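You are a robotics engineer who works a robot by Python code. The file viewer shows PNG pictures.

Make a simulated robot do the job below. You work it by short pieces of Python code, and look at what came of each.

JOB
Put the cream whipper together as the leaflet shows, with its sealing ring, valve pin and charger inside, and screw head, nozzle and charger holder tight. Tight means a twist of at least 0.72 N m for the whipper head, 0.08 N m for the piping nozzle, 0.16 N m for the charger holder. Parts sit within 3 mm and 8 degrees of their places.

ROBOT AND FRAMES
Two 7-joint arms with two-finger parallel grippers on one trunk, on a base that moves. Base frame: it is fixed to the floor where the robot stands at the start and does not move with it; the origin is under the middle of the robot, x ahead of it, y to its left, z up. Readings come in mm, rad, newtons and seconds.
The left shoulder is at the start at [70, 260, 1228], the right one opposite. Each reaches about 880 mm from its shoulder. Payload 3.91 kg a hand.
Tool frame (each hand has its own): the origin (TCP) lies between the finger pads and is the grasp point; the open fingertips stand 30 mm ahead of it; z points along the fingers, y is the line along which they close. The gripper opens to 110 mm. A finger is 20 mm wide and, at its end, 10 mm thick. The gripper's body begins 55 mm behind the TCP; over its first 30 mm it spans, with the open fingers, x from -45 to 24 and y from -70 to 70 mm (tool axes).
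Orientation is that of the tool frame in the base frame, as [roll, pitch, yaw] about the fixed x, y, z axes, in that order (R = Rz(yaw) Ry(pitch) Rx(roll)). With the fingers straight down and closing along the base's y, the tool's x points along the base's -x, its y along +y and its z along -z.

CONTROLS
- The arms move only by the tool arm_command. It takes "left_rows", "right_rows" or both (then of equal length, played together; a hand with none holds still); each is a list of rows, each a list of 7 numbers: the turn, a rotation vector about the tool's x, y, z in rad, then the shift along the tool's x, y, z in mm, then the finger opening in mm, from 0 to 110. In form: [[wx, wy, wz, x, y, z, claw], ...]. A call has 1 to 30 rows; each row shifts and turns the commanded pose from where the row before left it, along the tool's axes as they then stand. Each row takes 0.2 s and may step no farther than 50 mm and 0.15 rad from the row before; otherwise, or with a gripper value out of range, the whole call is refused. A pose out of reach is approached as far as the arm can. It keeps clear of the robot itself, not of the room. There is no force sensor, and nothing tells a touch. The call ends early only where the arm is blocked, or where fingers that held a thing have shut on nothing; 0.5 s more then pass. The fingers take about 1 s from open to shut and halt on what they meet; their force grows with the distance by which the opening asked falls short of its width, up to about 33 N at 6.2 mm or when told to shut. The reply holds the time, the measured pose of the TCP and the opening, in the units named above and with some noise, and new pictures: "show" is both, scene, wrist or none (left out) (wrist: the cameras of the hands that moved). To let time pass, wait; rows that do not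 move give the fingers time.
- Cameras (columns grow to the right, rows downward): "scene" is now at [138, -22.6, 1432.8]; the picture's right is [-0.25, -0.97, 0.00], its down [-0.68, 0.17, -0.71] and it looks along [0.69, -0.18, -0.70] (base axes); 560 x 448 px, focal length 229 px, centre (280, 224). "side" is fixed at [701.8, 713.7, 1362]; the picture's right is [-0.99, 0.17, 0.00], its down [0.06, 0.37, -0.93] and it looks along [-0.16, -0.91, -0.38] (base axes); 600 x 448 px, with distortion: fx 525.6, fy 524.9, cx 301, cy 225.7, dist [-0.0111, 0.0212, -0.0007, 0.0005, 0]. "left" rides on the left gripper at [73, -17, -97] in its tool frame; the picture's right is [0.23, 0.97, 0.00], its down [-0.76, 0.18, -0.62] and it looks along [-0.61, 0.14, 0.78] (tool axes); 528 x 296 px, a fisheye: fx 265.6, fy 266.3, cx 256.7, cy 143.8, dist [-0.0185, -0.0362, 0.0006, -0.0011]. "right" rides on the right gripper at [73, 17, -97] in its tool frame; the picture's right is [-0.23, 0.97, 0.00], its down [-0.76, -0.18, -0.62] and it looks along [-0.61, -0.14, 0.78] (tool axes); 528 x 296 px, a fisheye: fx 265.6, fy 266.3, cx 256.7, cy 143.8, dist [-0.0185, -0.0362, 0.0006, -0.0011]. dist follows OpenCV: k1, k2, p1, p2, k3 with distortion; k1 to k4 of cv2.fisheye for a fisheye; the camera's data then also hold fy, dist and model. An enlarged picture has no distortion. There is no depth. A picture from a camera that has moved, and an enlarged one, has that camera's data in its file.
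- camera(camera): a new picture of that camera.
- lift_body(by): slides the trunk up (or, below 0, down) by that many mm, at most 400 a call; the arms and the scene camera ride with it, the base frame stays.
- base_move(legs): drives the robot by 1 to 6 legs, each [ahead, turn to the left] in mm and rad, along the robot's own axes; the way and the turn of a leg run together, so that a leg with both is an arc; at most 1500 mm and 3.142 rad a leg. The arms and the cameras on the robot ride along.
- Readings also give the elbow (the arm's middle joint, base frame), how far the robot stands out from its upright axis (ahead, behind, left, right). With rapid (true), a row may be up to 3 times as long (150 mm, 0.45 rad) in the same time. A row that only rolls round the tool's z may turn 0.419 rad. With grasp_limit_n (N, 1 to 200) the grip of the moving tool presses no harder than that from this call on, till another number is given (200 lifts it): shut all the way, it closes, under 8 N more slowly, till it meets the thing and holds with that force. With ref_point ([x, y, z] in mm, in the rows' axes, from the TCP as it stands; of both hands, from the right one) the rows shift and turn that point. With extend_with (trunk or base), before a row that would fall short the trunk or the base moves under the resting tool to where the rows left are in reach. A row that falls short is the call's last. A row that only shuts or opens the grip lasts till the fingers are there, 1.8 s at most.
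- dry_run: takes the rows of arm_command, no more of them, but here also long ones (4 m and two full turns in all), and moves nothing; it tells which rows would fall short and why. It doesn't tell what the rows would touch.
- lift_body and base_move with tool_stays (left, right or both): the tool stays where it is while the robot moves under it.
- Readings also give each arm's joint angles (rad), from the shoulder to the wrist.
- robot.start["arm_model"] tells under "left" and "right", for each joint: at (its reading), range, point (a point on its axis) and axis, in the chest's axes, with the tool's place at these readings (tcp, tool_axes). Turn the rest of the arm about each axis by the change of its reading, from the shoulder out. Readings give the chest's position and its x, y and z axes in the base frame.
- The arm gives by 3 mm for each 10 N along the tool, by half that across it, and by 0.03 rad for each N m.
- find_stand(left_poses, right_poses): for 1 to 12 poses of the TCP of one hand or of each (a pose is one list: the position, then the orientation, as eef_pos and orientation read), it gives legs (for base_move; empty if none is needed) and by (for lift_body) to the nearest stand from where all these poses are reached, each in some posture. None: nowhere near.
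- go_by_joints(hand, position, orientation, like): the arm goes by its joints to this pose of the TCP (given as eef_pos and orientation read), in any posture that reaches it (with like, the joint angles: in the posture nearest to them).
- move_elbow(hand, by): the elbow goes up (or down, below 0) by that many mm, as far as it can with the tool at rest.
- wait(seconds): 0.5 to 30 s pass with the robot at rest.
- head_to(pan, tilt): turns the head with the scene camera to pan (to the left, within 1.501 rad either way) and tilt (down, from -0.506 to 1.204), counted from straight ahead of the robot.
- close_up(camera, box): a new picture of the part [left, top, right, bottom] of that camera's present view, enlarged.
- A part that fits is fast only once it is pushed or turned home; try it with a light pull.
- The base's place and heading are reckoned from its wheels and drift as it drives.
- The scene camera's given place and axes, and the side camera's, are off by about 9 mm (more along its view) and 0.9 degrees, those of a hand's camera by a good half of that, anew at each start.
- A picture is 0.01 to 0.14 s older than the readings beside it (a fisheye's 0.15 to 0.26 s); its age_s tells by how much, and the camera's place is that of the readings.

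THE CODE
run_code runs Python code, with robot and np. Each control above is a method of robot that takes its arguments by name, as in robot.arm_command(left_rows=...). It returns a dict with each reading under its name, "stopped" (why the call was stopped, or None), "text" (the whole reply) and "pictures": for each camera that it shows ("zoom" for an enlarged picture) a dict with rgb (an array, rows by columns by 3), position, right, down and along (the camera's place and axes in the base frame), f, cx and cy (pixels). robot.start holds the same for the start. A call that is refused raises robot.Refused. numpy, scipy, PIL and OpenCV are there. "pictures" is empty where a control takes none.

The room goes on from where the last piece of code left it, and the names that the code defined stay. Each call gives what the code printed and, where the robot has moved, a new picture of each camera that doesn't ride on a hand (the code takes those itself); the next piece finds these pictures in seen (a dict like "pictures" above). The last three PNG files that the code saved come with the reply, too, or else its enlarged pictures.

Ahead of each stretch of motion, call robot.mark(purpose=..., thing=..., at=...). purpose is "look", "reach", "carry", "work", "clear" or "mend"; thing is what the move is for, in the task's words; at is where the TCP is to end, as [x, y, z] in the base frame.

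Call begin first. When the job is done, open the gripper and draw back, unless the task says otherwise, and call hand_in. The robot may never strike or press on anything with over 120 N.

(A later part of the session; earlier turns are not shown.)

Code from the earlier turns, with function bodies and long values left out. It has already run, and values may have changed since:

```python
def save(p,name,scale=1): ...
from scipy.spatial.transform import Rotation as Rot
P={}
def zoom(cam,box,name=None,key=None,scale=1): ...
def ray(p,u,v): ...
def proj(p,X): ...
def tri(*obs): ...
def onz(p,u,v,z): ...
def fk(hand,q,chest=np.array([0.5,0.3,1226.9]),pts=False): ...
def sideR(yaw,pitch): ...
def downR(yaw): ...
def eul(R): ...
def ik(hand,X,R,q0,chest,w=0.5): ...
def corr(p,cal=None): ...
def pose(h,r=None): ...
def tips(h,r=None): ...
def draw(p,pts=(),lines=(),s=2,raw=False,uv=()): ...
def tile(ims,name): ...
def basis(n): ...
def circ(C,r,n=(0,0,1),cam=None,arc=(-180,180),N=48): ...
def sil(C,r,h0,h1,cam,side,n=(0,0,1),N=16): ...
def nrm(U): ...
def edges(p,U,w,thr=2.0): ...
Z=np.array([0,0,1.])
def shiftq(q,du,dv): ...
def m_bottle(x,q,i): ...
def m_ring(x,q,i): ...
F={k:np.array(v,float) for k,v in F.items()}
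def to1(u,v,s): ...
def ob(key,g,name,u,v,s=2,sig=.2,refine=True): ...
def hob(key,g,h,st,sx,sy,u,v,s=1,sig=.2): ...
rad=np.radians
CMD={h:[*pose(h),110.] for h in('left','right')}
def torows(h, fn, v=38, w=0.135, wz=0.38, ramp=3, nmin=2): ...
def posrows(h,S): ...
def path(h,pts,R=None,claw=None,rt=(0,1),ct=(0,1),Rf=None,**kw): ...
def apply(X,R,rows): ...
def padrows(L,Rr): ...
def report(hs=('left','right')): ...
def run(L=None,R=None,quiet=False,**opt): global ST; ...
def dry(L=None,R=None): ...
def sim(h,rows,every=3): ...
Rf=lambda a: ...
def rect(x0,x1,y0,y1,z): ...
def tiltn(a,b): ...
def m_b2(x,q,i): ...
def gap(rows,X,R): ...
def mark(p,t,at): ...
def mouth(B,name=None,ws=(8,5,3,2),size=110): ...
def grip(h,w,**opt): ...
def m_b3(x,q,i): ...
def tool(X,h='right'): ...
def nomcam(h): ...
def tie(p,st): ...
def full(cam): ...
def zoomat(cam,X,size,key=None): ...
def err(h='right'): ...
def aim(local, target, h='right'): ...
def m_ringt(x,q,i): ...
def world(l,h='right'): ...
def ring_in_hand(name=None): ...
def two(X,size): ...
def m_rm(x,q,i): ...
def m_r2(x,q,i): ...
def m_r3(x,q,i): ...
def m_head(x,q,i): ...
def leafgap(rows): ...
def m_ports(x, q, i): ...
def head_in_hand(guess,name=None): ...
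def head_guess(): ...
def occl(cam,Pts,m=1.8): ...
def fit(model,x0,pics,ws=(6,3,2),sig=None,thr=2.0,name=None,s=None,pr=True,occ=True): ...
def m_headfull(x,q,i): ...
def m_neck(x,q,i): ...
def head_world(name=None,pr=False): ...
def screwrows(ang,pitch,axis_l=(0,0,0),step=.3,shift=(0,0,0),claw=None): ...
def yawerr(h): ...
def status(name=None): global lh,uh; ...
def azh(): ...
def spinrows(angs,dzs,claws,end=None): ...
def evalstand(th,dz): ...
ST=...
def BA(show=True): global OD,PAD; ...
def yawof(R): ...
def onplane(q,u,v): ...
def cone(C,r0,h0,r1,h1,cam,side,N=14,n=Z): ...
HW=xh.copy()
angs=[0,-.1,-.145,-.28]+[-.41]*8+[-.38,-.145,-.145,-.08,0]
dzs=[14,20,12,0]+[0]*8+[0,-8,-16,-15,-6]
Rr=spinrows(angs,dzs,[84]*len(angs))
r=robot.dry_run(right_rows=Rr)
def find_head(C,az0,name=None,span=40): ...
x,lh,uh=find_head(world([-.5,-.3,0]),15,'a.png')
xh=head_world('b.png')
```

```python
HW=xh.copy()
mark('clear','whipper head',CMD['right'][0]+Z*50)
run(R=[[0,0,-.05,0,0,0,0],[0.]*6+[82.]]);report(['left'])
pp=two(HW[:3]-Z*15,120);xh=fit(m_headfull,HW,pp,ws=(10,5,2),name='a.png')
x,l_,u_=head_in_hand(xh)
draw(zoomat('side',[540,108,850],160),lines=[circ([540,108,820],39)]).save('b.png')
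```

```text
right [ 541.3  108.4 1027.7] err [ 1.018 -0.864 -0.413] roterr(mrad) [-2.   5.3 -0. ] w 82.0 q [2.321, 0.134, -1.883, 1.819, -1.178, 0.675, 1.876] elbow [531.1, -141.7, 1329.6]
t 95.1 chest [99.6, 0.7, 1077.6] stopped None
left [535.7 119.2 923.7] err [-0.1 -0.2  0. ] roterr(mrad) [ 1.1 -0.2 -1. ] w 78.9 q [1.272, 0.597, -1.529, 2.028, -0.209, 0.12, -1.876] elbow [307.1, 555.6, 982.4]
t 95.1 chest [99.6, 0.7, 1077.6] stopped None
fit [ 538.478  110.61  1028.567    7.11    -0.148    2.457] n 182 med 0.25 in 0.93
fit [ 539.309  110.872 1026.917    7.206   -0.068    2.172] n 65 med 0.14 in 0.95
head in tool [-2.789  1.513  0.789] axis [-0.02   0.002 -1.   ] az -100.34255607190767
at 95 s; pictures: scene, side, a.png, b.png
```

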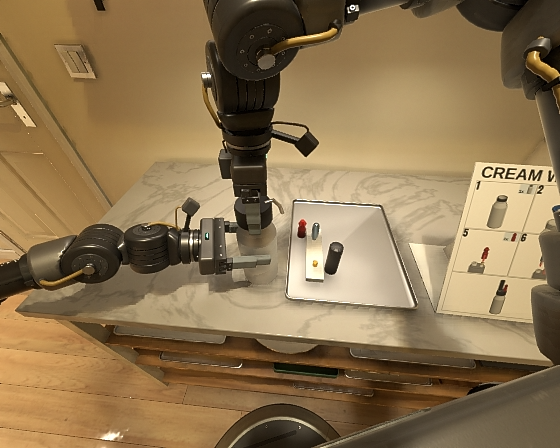

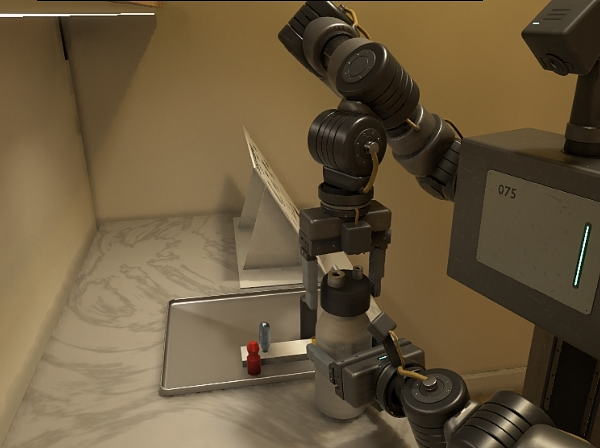

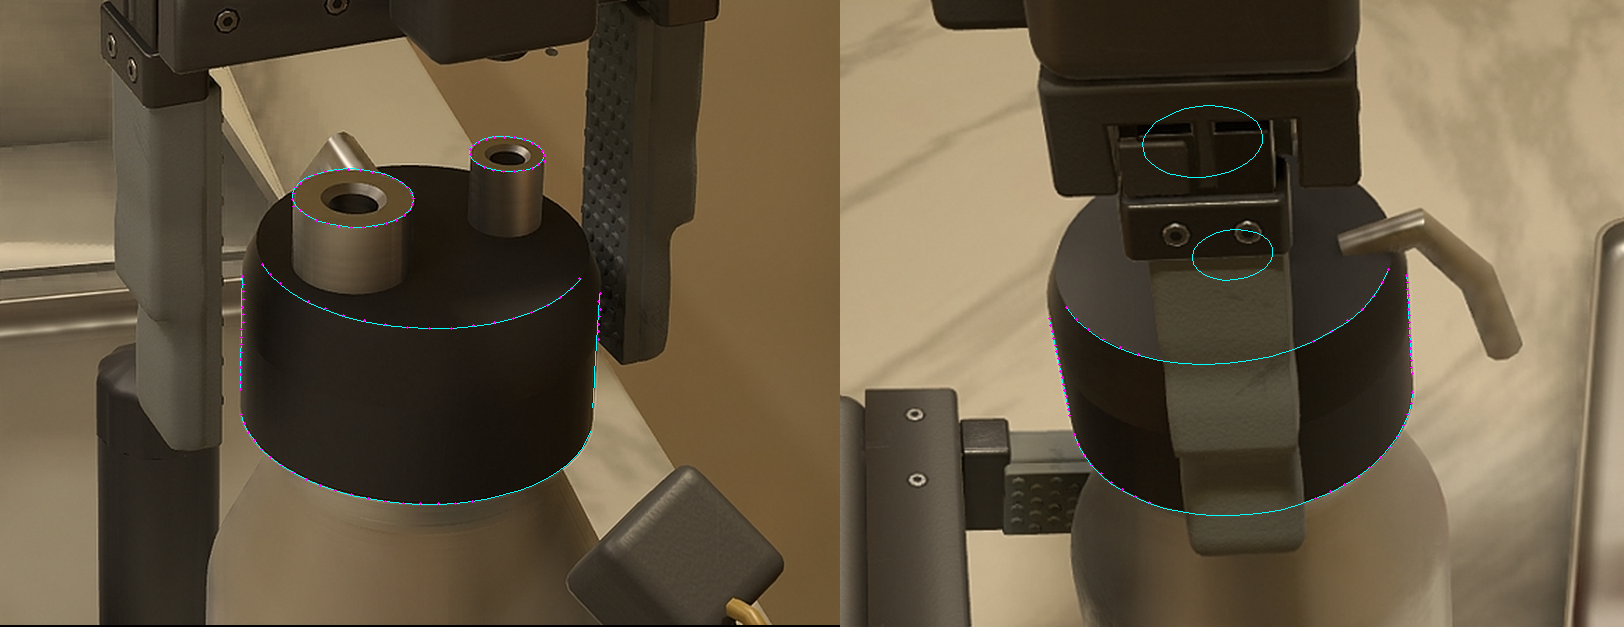

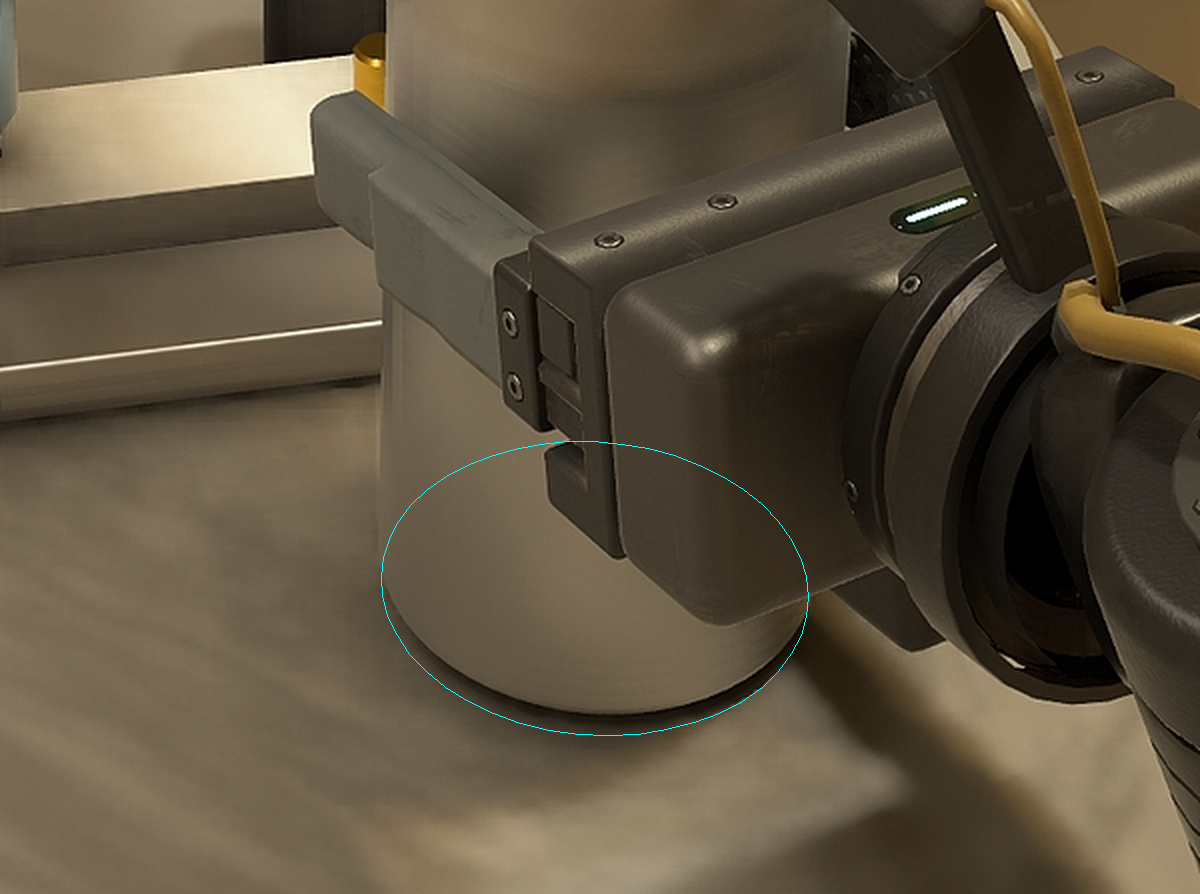

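```python
HW=xh.copy()
pS=[P['si_holder'],P['sc3_rack'],P['sc1_parts']]
def m_cyl(r,h0,h1):
    return lambda x,q,i:[sil([x[0],x[1],0],x[2],h0,h1,q['position'],s) for s in(1,-1)]
xpin=fit(lambda x,q,i:[sil(x[:3],x[3],-2,-12,q['position'],s) for s in(1,-1)]+[circ(x[:3],x[4]),circ(x[:3]-Z*x[5],x[3],cam=q['position'],arc=(-60,60),N=14)],[*F['pin'],6.1,5.1,13],pS,occ=False,name='a.png')
xho=fit(lambda x,q,i:[sil(x[:3],x[3],25,65,q['position'],s) for s in(1,-1)]+([circ(x[:3],x[3],cam=q['position'],arc=(-70,70),N=20)] if i==1 else []),[560,-58,824.5,15.3],pS,ws=(10,5,2),occ=False,name='b.png')
pN=[P['si_noz'],P['sc3_rack'],P['sc1_parts']]
def m_nc(x,q,i):
    c=q['position'];C=np.array([x[5],x[6],865.]);n=tiltn(x[8],x[9])
    return [sil(x[:3],x[3],3,23,c,s) for s in(1,-1)]+[circ(x[:3],x[3],cam=c,arc=(-70,70),N=20),circ(x[:3]+Z*x[4],x[3],cam=c,arc=(-70,70),N=20)]+[sil(C,x[7],-12,15,c,s,n) for s in(1,-1)]
xnc=fit(m_nc,[662.2,16.8,824.5,10.7,27,640,-19,9,0,0],pN,ws=(10,5,2),occ=False,name='c.png')
q=corr(P['si_noz'])
def hgt(q,u,v,C,r=0,s=2):
    o,d=ray(q,*to1(u,v,s));D=np.linalg.norm((np.asarray(C)[:2]-o[:2]))-r;return o[2]+d[2]/np.linalg.norm(d[:2])*D
print('charger top',hgt(q,657,88,xnc[5:7],-4),'shoulder up',hgt(q,584,160,xnc[5:7]),'shoulder low',hgt(q,596,422,xnc[5:7]),'neck',hgt(q,635,476,xnc[5:7]))
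print('noz waist',hgt(q,441,532,xnc[:2]),'bulge',hgt(q,512,504,xnc[:2],11))
q=corr(P['si_holder']);print('holder top',hgt(q,530,185,xho),'edge',hgt(q,530,248,xho,15.5),'knurl low',hgt(q,528,343,xho,15.3))
```

```text
fit [555.934 -18.727 853.253   5.763   5.061  14.434] n 208 med 0.3 in 0.75
fit [559.544 -57.51  824.745  14.851] n 93 med 0.13 in 0.94
fit [662.309  16.685 824.116  10.894  27.865 640.594 -16.82    8.904   0.291
   0.158] n 251 med 0.27 in 0.83
charger top 892.8405288467711 shoulder up 885.9261064298972 shoulder low 848.6808088469727 neck 840.5271766634922
noz waist 859.2179763008293 bulge 870.1651686378179
holder top 910.8877783283606 edge 908.8656073536407 knurl low 892.1320432884803
at 95 s; pictures: a.png, b.png, c.png
```

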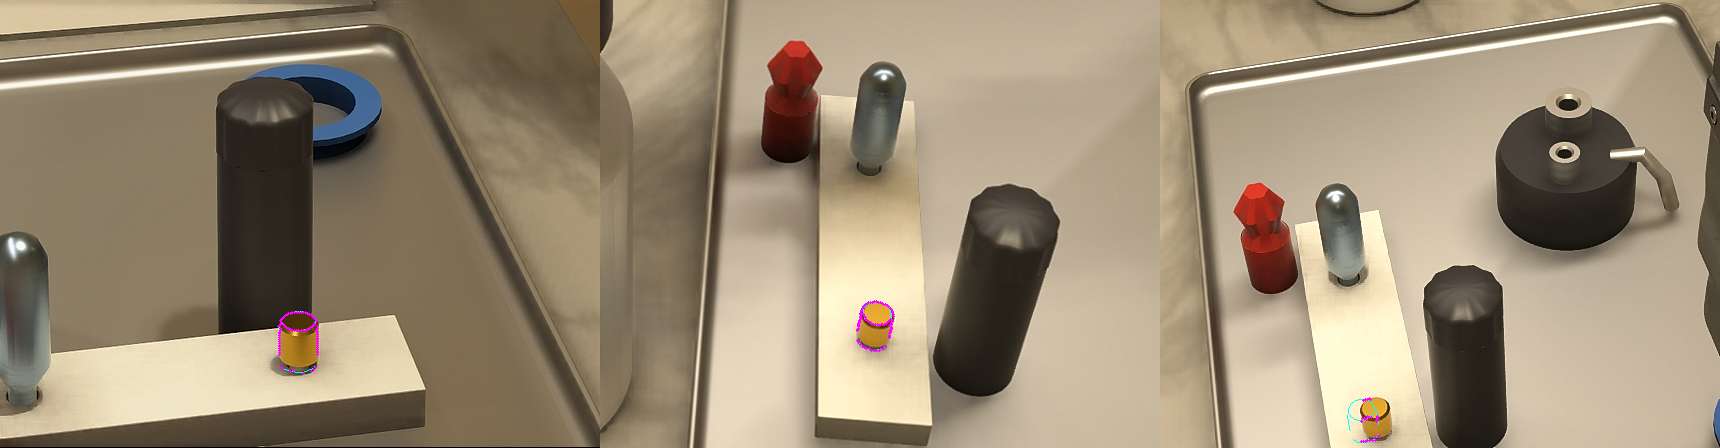

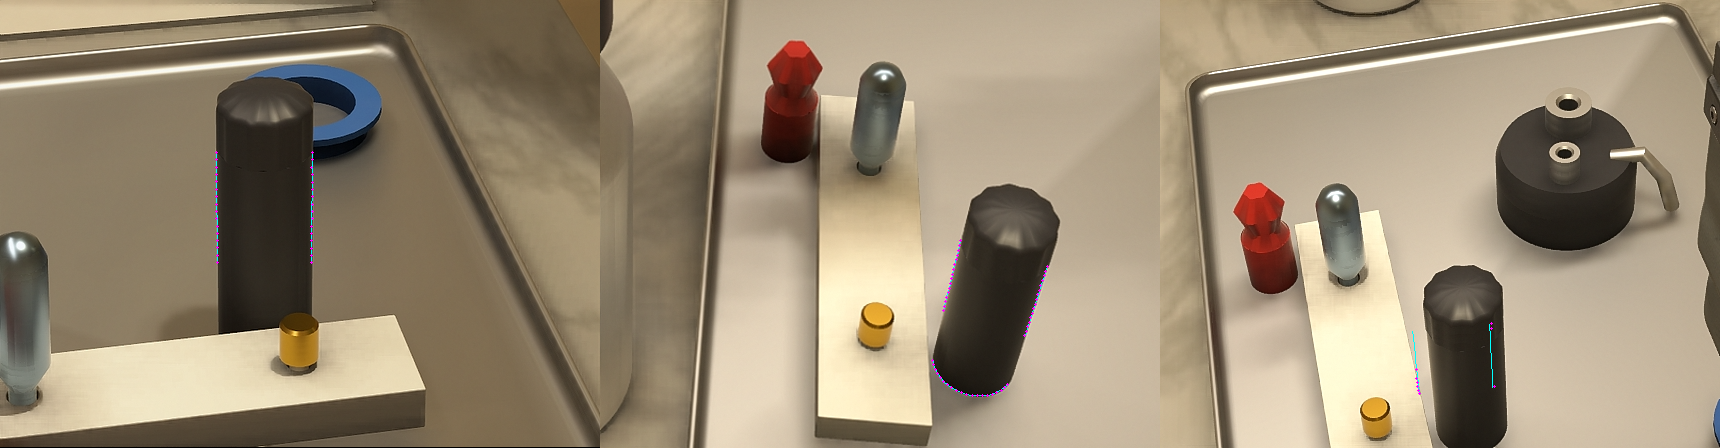

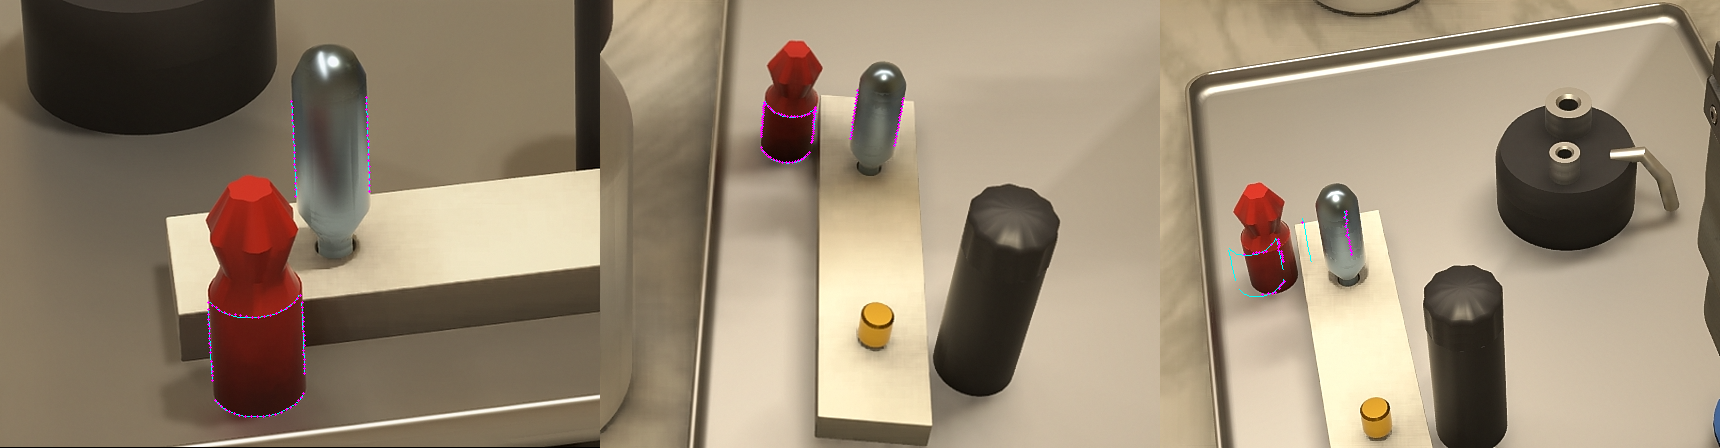

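```python
xpin=fit(lambda x,q,i:[sil(x[:3],x[3],-2,-12,q['position'],s) for s in(1,-1)]+[circ(x[:3],x[4])],[*F['pin'],6.1,5.1],pS[:2],occ=False)
xho=fit(lambda x,q,i:[sil(x[:3],x[3],25,65,q['position'],s) for s in(1,-1)]+([circ(x[:3],x[3],cam=q['position'],arc=(-70,70),N=20)] if i==1 else []),xho,pS[:2],occ=False)
xnc=fit(m_nc,xnc,pN[:2],occ=False)
PIN=xpin[:3]
Rc=Rot.from_rotvec([.0235,.001,0]).as_matrix();E=np.array([538,144,819.5]);XL,RL,_=CMD['left']
L=[[0.]*7]*4+path('left',[E+Rc@(XL-E)-Z*.6],R=Rc@RL,v=1,ramp=1)
X0=CMD['right'][0];print(np.degrees(yawof(CMD['right'][1])))
Rr=path('right',[X0+Z*42,X0+[4,-35,60],[PIN[0],PIN[1]+6,1060],[PIN[0],PIN[1],1000],[PIN[0],PIN[1],893]],R=downR(rad(90)),claw=27,ct=(.2,.6),rt=(.15,.5),v=32)
r=robot.dry_run(**padrows(L,Rr)[0]);print(r['text']);sim('right',Rr,2);print(leafgap(Rr))
```

```text
fit [555.943 -18.717 853.243   5.767   5.051] n 158 med 0.25 in 0.86
fit [559.537 -57.525 824.703  14.838] n 84 med 0.02 in 1.0
fit [662.295  16.765 824.137  10.858  27.851 640.587 -16.802   8.9     0.374
  -0.111] n 207 med 0.24 in 0.93
-259.6976059257989
every row is in reach
0 [ 540.  109. 1039.] [ 2.39 -0.29 -1.93  1.4  -1.06  0.87  1.6 ] 0.0 [ 420. -123. 1328.]
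2 [ 542.   94. 1083.] [ 2.47 -0.27 -1.95  1.36 -1.09  0.97  1.54] 0.0 [ 400. -132. 1351.]
4 [ 550.   33. 1082.] [ 2.46 -0.1  -1.94  1.53 -1.12  0.9   1.6 ] 0.0 [ 414. -192. 1360.]
6 [ 556.  -15. 1050.] [ 2.4   0.02 -1.94  1.7  -1.1   0.77  1.7 ] 0.0 [ 435. -240. 1349.]
8 [556. -19. 987.] [ 2.28  0.04 -1.96  1.79 -1.05  0.62  1.78] 0.0 [ 464. -244. 1317.]
10 [556. -19. 924.] [ 2.17  0.02 -2.    1.84 -1.01  0.47  1.82] 0.0 [ 490. -238. 1280.]
12 [556. -19. 893.] [ 2.11  0.01 -2.03  1.85 -0.99  0.4   1.83] 0.0 [ 502. -234. 1260.]
[343. 353. 361. 346. 314. 284. 263. 258. 257. 253. 232. 218. 212.]
at 95 s; pictures: scene, side
```

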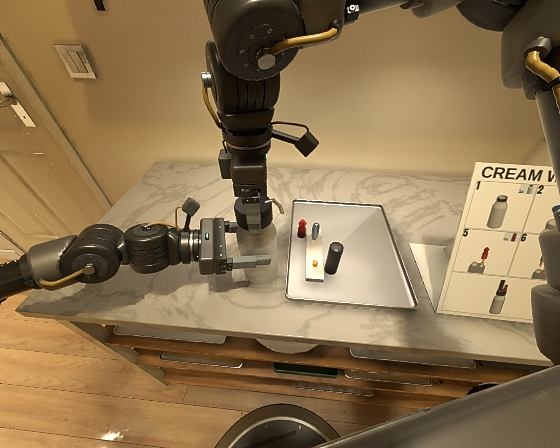

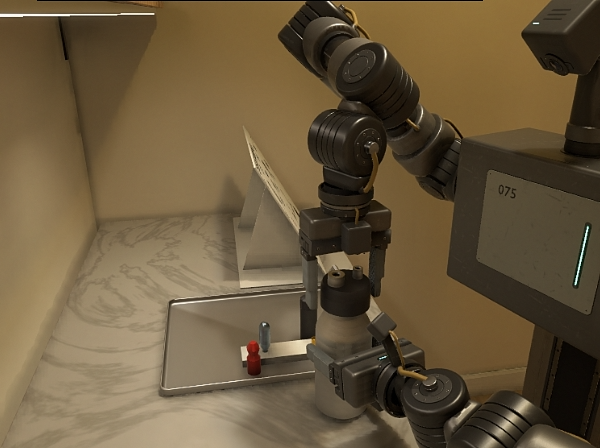

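```python
_fk=fk
def fk(hand,q,chest=None,pts=False):
    Rc=np.array(ST['chest axes']).T;c=np.array(ST['chest position']);o=_fk(hand,q,np.zeros(3),True)
    return (Rc@o[0]+c,Rc@o[1],o[2]@Rc.T+c) if pts else (Rc@o[0]+c,Rc@o[1])
def hold(): return [[0.]*6+[float(CMD['right'][2])]]
mark('reach','valve pin',PIN+Z*19)
run(L=L,R=Rr+[[0.]*6+[27.]])
def m_pin(x,q,i):
    n=tiltn(*x[3:5]) if len(x)>3 else Z
    return [sil(x[:3],5.9,-2,-12,q['position'],s,n) for s in(1,-1)]+[circ(x[:3],5.05,n)]
p=zoomat('right',PIN,70);xp=fit(m_pin,PIN,[p],ws=(10,5,2),sig=[3,3,.15],name='a.png');print(tool(xp),tool(PIN))
pp=two(HW[:3]-Z*15,160);xh=fit(m_headfull,HW+[0,-4.5,-1,0,0,-2.3],pp,ws=(10,5,2),name='b.png')
tile([draw(p,tips('right'),s=1.4) for p in two(PIN+Z*20,110)],'c.png')
```

```text
left [535.9 117.1 923.3] err [-0.004  0.142  0.805] roterr(mrad) [-3.5  2.3 -2.2] w 78.9 q [1.285, 0.592, -1.532, 2.032, -0.225, 0.108, -1.869] elbow [308.7, 552.6, 985.5]
right [555.6 -21.3 892.7] err [-0.343 -2.583 -0.3  ] roterr(mrad) [-2.  -0.6  6.8] w 27.3 q [2.119, 0.433, -2.039, 2.234, -1.1, 0.26, 2.094] elbow [592.2, -237.7, 1251.5]
t 98.3 chest [99.5, 0.8, 1077.8] stopped None
fit [556.491 -20.506 853.24 ] n 40 med 0.41 in 0.68
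[-0.867 -0.873 39.459] [-2.66  -0.337 39.452]
fit [ 538.925  106.903 1027.845    7.227   -0.047   -0.093] n 251 med 0.23 in 0.99
at 98 s; pictures: scene, side, a.png, b.png, c.png
```

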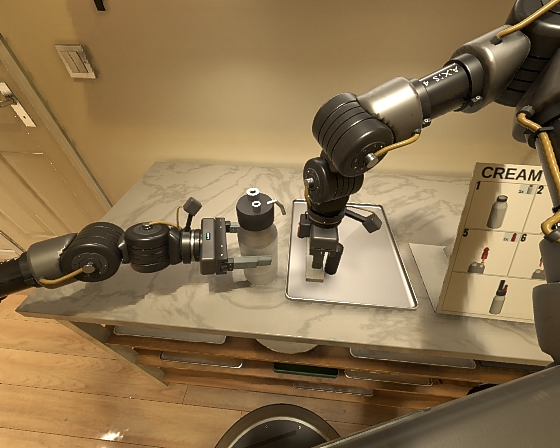

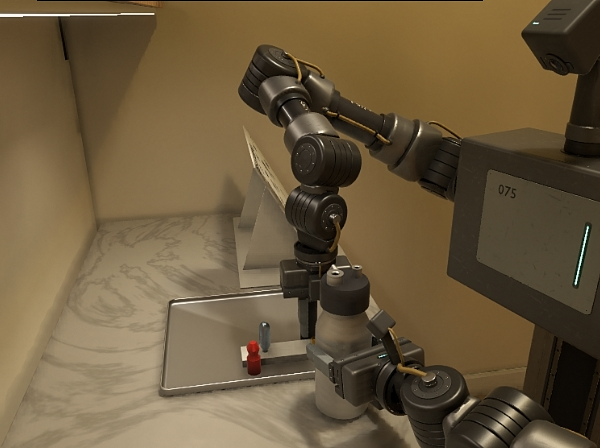

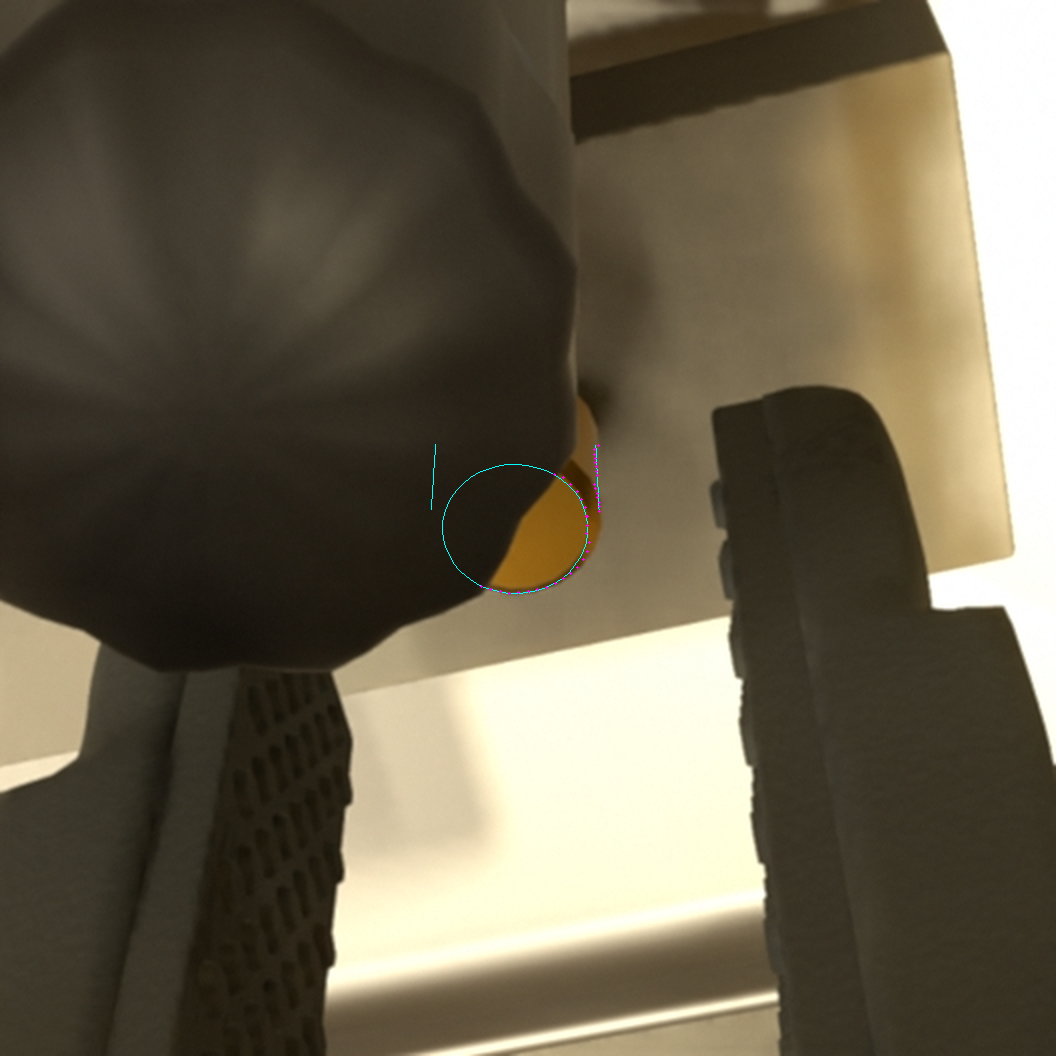

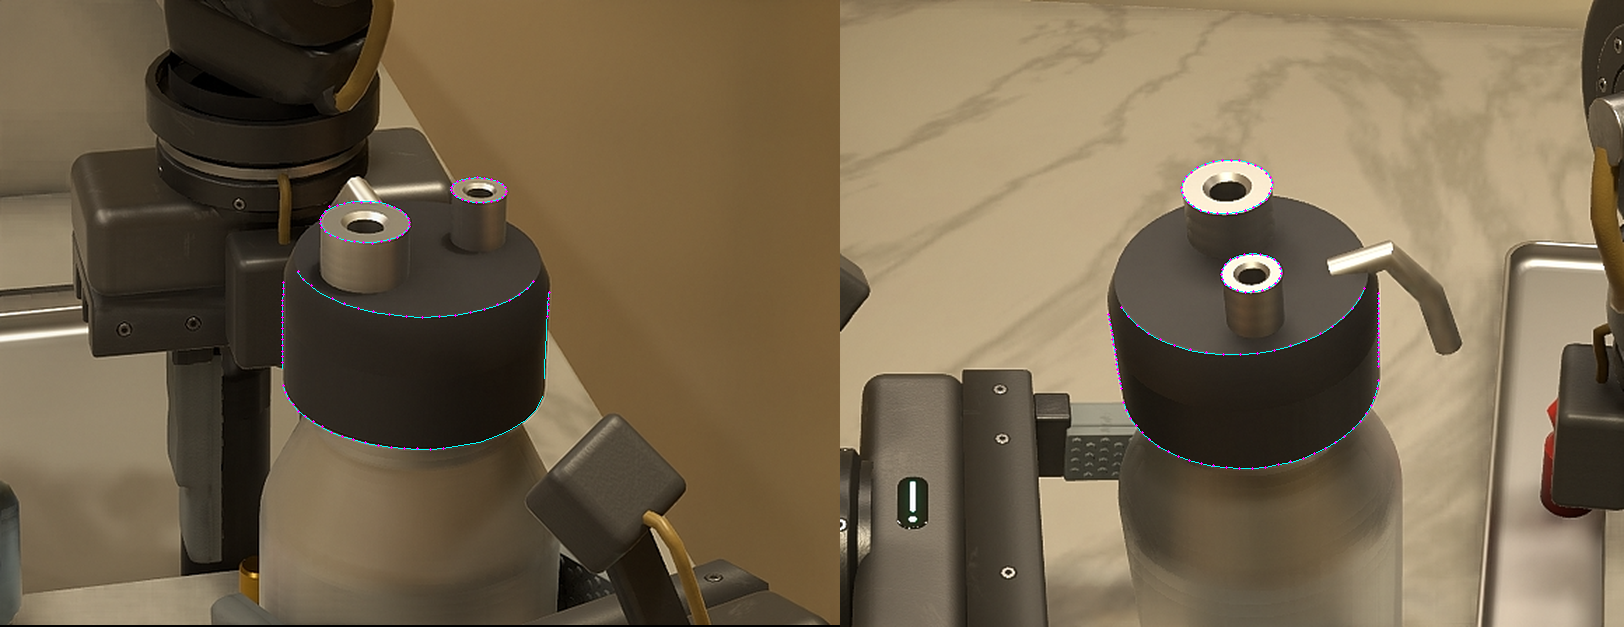

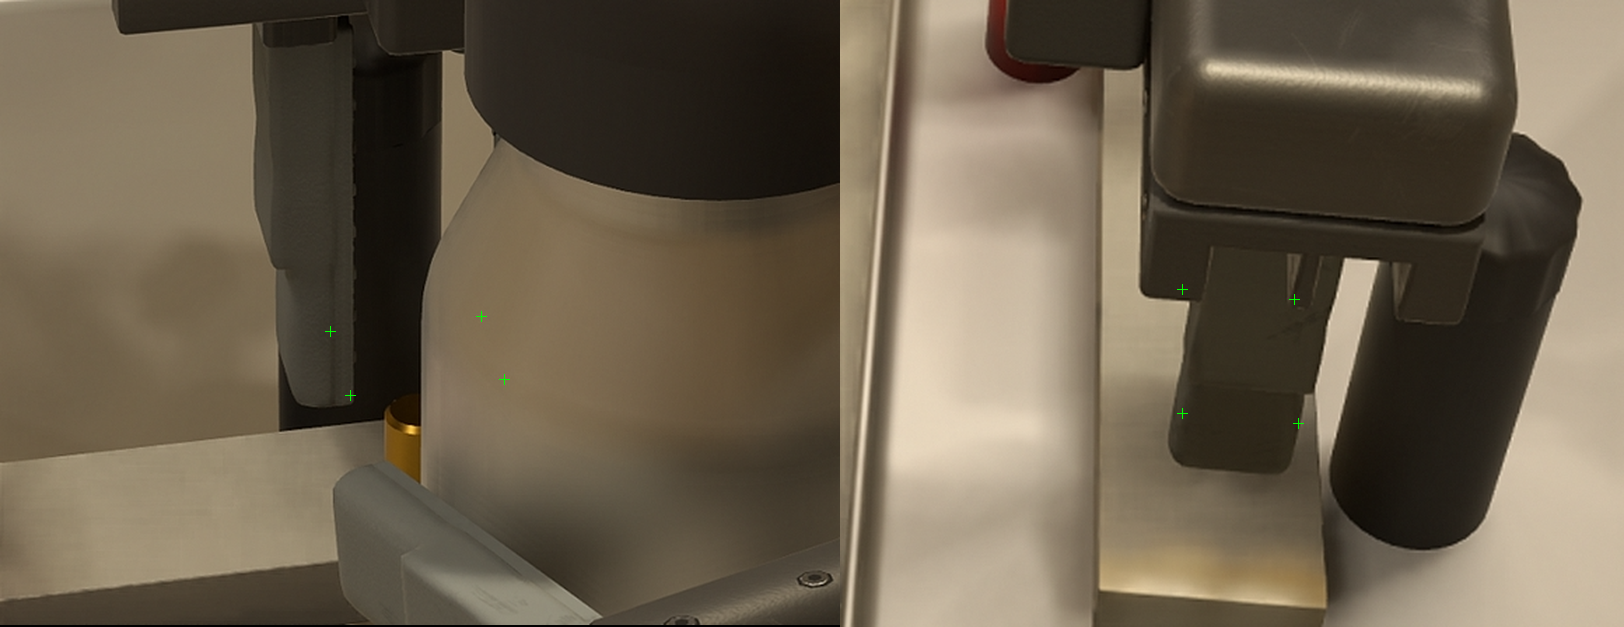

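```python
HW=xh.copy()
X0,R0,_=CMD['right']
run(R=path('right',[X0+R0@[-1.2,-.5,18.7]],v=9,ramp=2))
grip('right',0,grasp_limit_n=12)
p=zoomat('right',PIN,60);xp=fit(m_pin,PIN,[p],ws=(12,6,2),sig=[3,3,3],name='a.png');print(tool(xp),tool(PIN))
tile([draw(p,tips('right'),s=1.4) for p in two(PIN+Z*10,90)],'c.png')
```

```text
right [555.6 -19.5 873.1] err [-0.843 -1.983 -1.2  ] roterr(mrad) [-2.  -0.6  6.8] w 27.3 q [2.075, 0.424, -2.051, 2.227, -1.094, 0.213, 2.091] elbow [600.2, -230.1, 1237.5]
t 99.4 chest [99.6, 0.9, 1077.8] stopped None
right [555.8 -19.7 872.7] err [-0.643 -2.183 -1.6  ] roterr(mrad) [-2.  -0.6  6.8] w 10.9 q [2.073, 0.424, -2.051, 2.227, -1.096, 0.211, 2.091] elbow [599.7, -232.0, 1235.3]
t 101.3 chest [99.6, 0.8, 1077.8] stopped None
fit [555.01  -20.179 852.162] n 1 med 0.03 in 1.0
[ 0.433  0.805 20.538] [-1.021 -0.138 19.455]
at 101 s; pictures: scene, side, a.png, c.png
```

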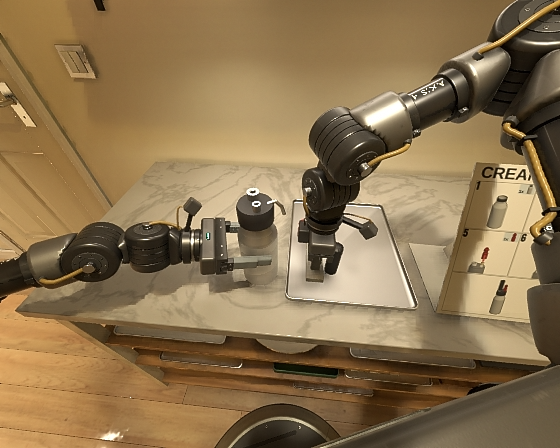

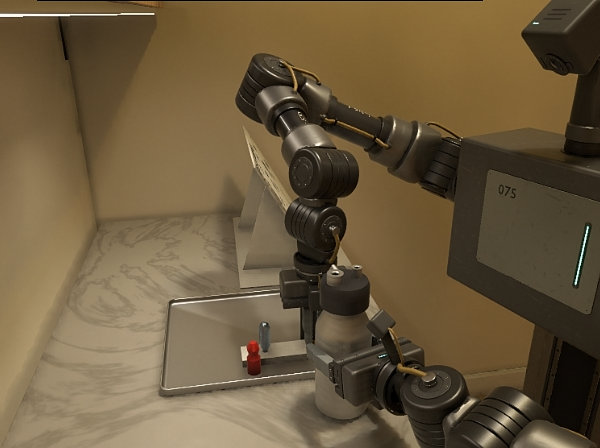

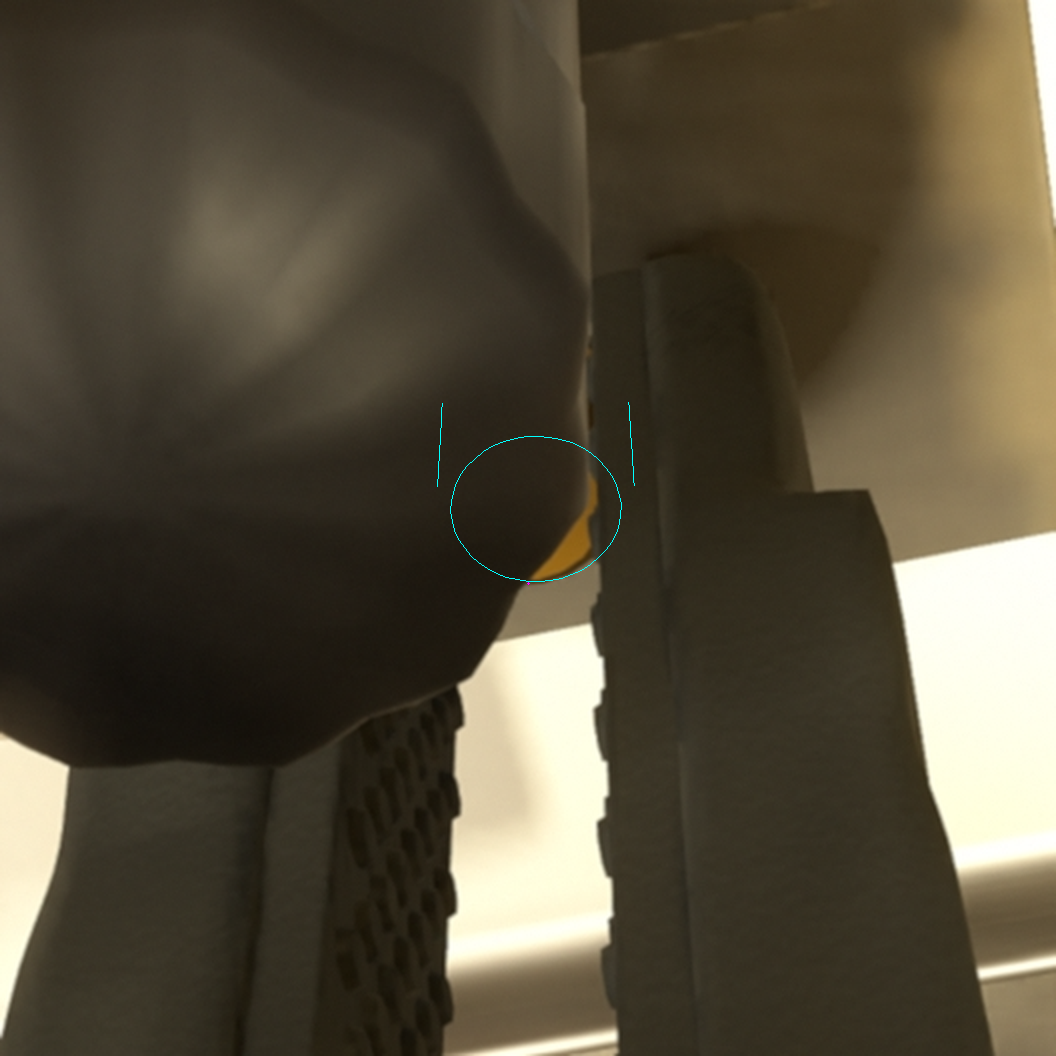

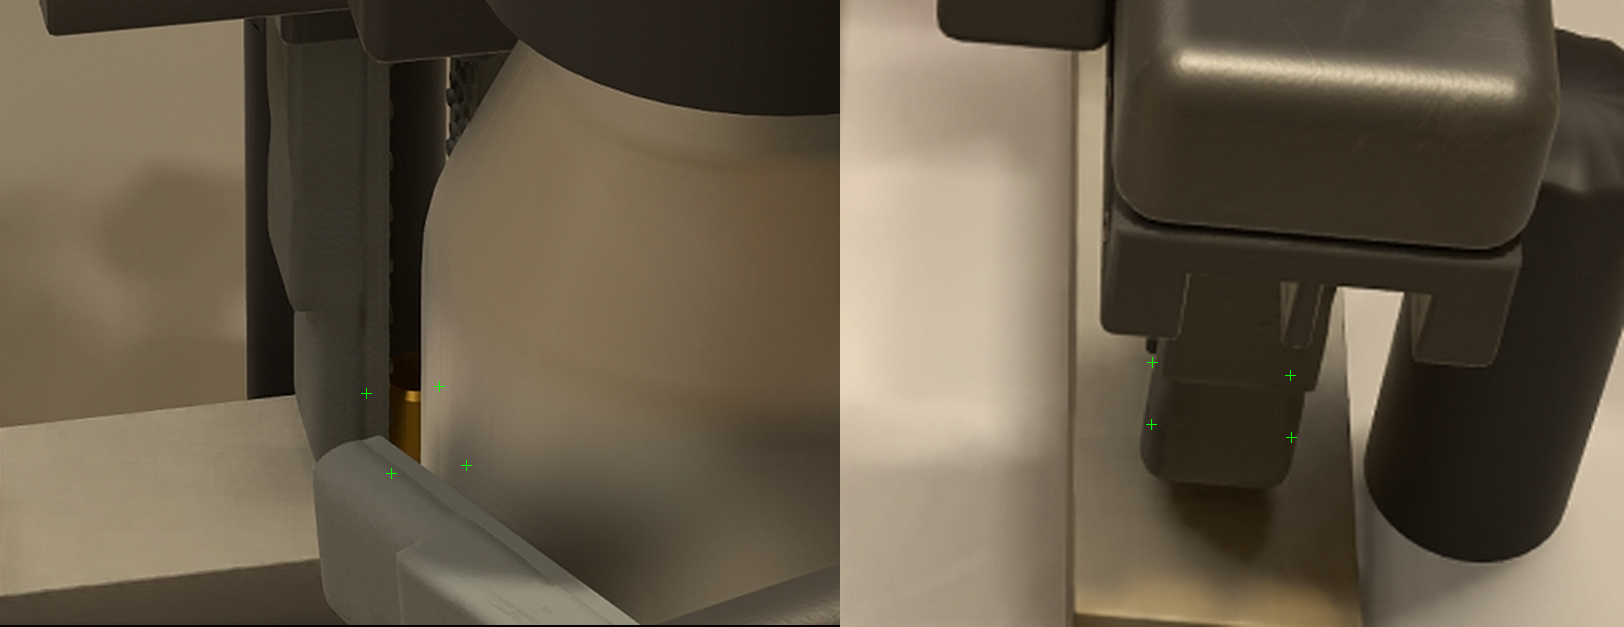

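```python
def ports(x):
    u=np.array([np.cos(x[3]/20),np.sin(x[3]/20),0]);n=tiltn(*x[4:6]) if len(x)>4 else Z;u=u-(u@n)*n
    return x[:3]+15.9*u+14.15*n,x[:3]-18.9*u+14.15*n
BP,SP=ports(HW);print(BP,SP)
X0=CMD['right'][0]
Rf=lambda a:downR(rad(np.interp(a,[0,.12,.36,.96,1],[90,90,108,200,200])))
Rr=path('right',[X0+Z*45,X0+Z*130,[552,5,1090],SP+[8,-35,76],SP+[0,1.5,56]],Rf=Rf,v=34,w=.145)
r=robot.dry_run(right_rows=Rr);print(r['text']);sim('right',Rr,2)
if 'every row' in r['text']:
    mark('carry','valve pin',SP+Z*34)
    run(R=Rr+hold())
    C=world([0,0,20])
    p3=[zoomat(c,C-Z*18,70) for c in('side','scene','right')]
    tile([draw(p,[C,SP],s=1.4) for p in p3[:2]],'a.png');draw(p3[2],[C,SP]).save('b.png')
```

```text
[ 553.792  112.511 1042.008] [ 521.239  100.208 1041.981]
every row is in reach
0 [556. -18. 885.] [ 2.1   0.43 -2.04  2.22 -1.1   0.24  2.1 ] 0.0 [ 596. -234. 1245.]
2 [556. -18. 938.] [ 2.21  0.45 -1.99  2.21 -1.13  0.39  1.99] 0.0 [ 575. -247. 1280.]
4 [556. -18. 998.] [ 2.34  0.45 -1.96  2.16 -1.16  0.56  1.69] 0.0 [ 549. -260. 1315.]
6 [ 556.  -15. 1033.] [ 2.42  0.44 -1.95  2.1  -1.19  0.65  1.37] 0.0 [ 531. -262. 1335.]
8 [ 554.   -5. 1069.] [ 2.49  0.41 -1.95  2.03 -1.2   0.75  1.06] 0.0 [ 512. -256. 1356.]
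10 [ 551.    8. 1093.] [ 2.54  0.36 -1.97  1.96 -1.2   0.82  0.76] 0.0 [ 496. -243. 1371.]
12 [ 540.   36. 1111.] [ 2.57  0.28 -1.97  1.89 -1.18  0.88  0.51] 0.0 [ 480. -218. 1384.]
14 [ 528.   68. 1118.] [ 2.58  0.19 -1.97  1.82 -1.13  0.91  0.27] 0.0 [ 468. -188. 1391.]
16 [ 523.   94. 1105.] [ 2.56  0.13 -1.97  1.8  -1.08  0.9   0.12] 0.0 [ 468. -164. 1388.]
17 [ 521.  102. 1098.] [ 2.54  0.12 -1.97  1.79 -1.07  0.88  0.14] 0.0 [ 471. -156. 1384.]
right [ 521.1  101.3 1095.9] err [-0.139 -0.408 -2.081] roterr(mrad) [-7.2  0.6 -1.1] w 10.9 q [2.529, 0.115, -1.953, 1.785, -1.096, 0.876, 0.131] elbow [474.8, -154.6, 1380.2]
t 105.6 chest [99.6, 0.8, 1077.3] stopped None
at 106 s; pictures: scene, side, a.png, b.png
```

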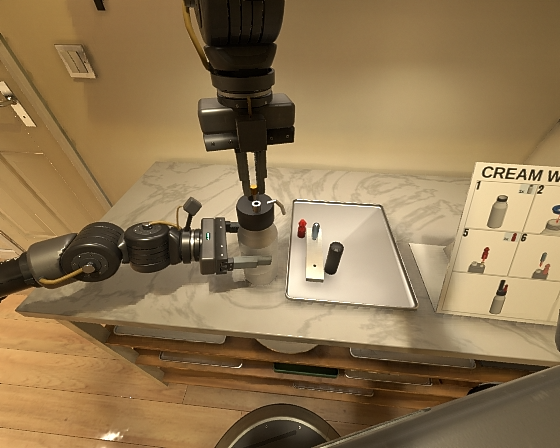

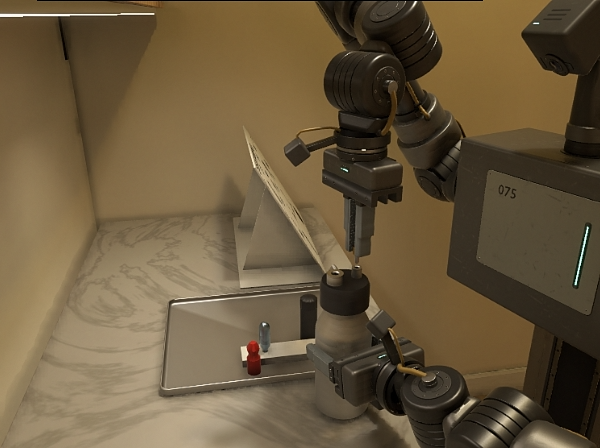

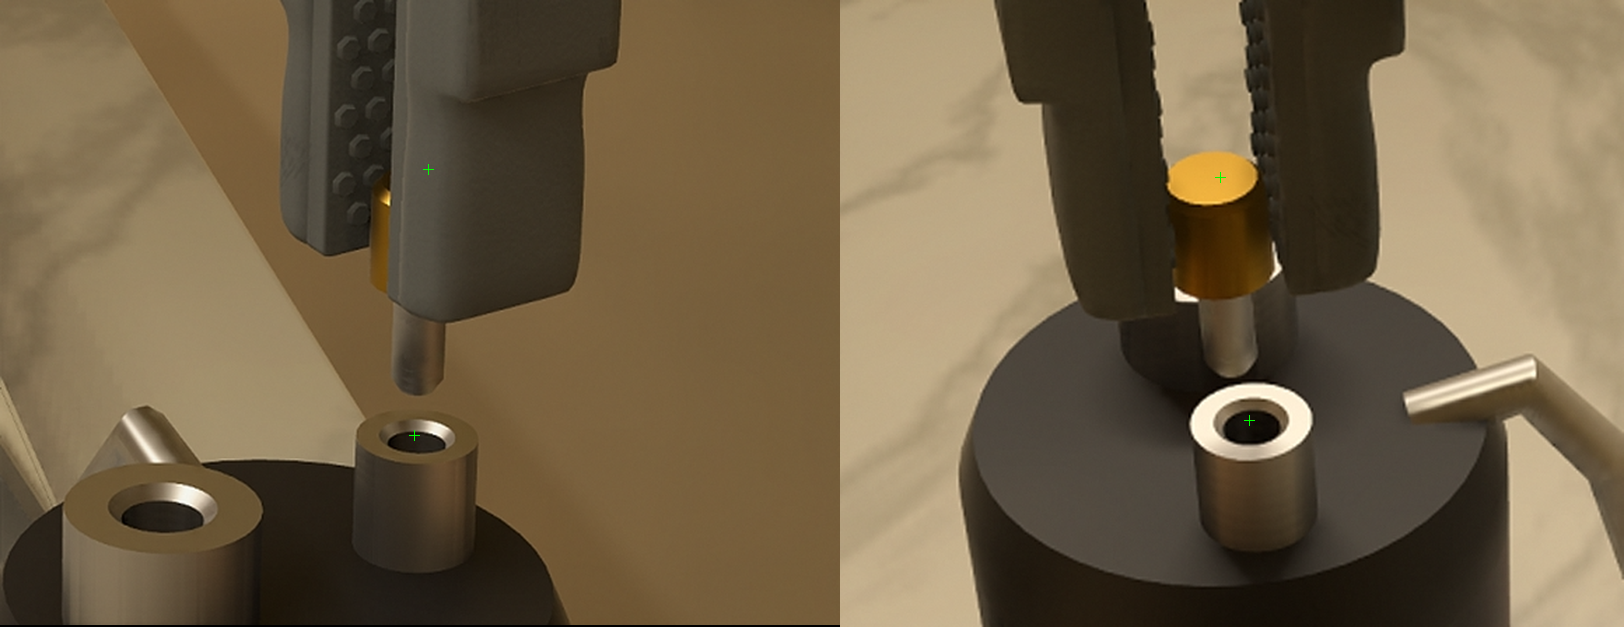

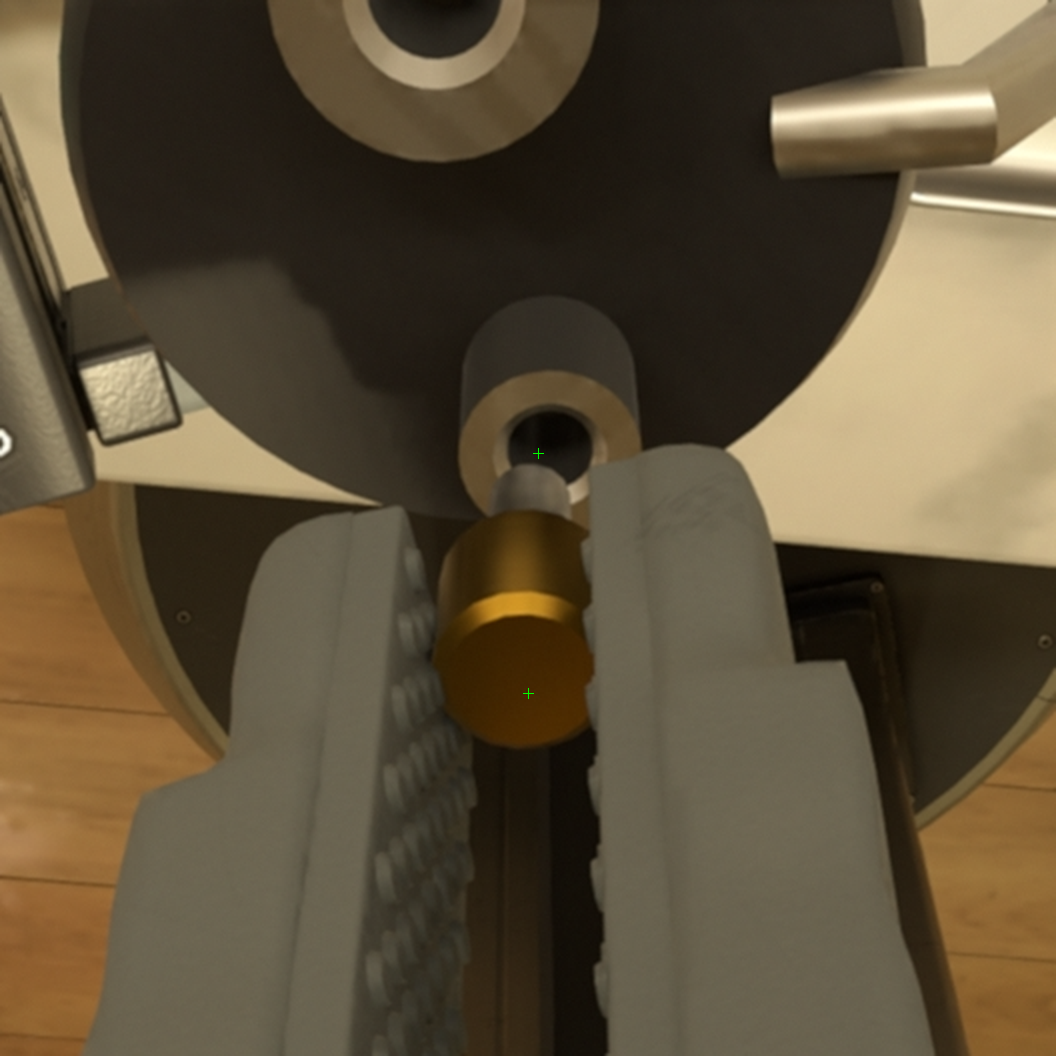

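```python
def m_pp(x,q,i):
    c=q['position'];C=x[:3];n=tiltn(*x[3:5])
    return [sil(C,3.05,-16,-26,c,s,n) for s in(1,-1)]+[circ(C,5.05,n),sil(C,5.9,-3,-12,c,-1,n),circ(x[5:8],7.07)]
y=fit(m_pp,[*(C+[0,.8,0]),0,0,*SP],p3[:2],ws=(8,4,2),sig=[9,9,9,2,2,9,9,9],name='a.png')
tip=y[:3]-28*tiltn(*y[3:5]);d=y[5:8]-tip;print(tip,d)
X0=CMD['right'][0];mv=np.array([d[0],d[1],d[2]+2.2])
run(R=path('right',[X0+mv],v=3,ramp=1)+hold())
pp=two(SP+Z*14,70);y=fit(m_pp,y+[*mv,0,0,0,0,0],pp,ws=(8,4,2),sig=[9,9,9,2,2,9,9,9],name='b.png')
tip=y[:3]-28*tiltn(*y[3:5]);d=y[5:8]-tip;print(tip,d)
```

```text
fit [ 521.919  102.461 1075.106    0.502    1.983  521.196  100.129 1041.896] n 156 med 0.21 in 0.91
[ 521.779  101.906 1047.112] [-0.583 -1.777 -5.216]
right [ 519.6   99.2 1093.8] err [-1.057 -0.731 -1.165] roterr(mrad) [-5.3  1.3 -1.1] w 10.9 q [2.525, 0.122, -1.948, 1.799, -1.094, 0.869, 0.141] elbow [474.1, -161.0, 1379.4]
t 106.3 chest [99.6, 0.8, 1077.3] stopped None
fit [ 520.319  100.414 1072.807    0.097    2.181  521.142  100.059 1041.885] n 158 med 0.21 in 0.91
[ 520.292   99.804 1044.814] [ 0.85   0.255 -2.929]
at 106 s; pictures: scene, side, a.png, b.png
```

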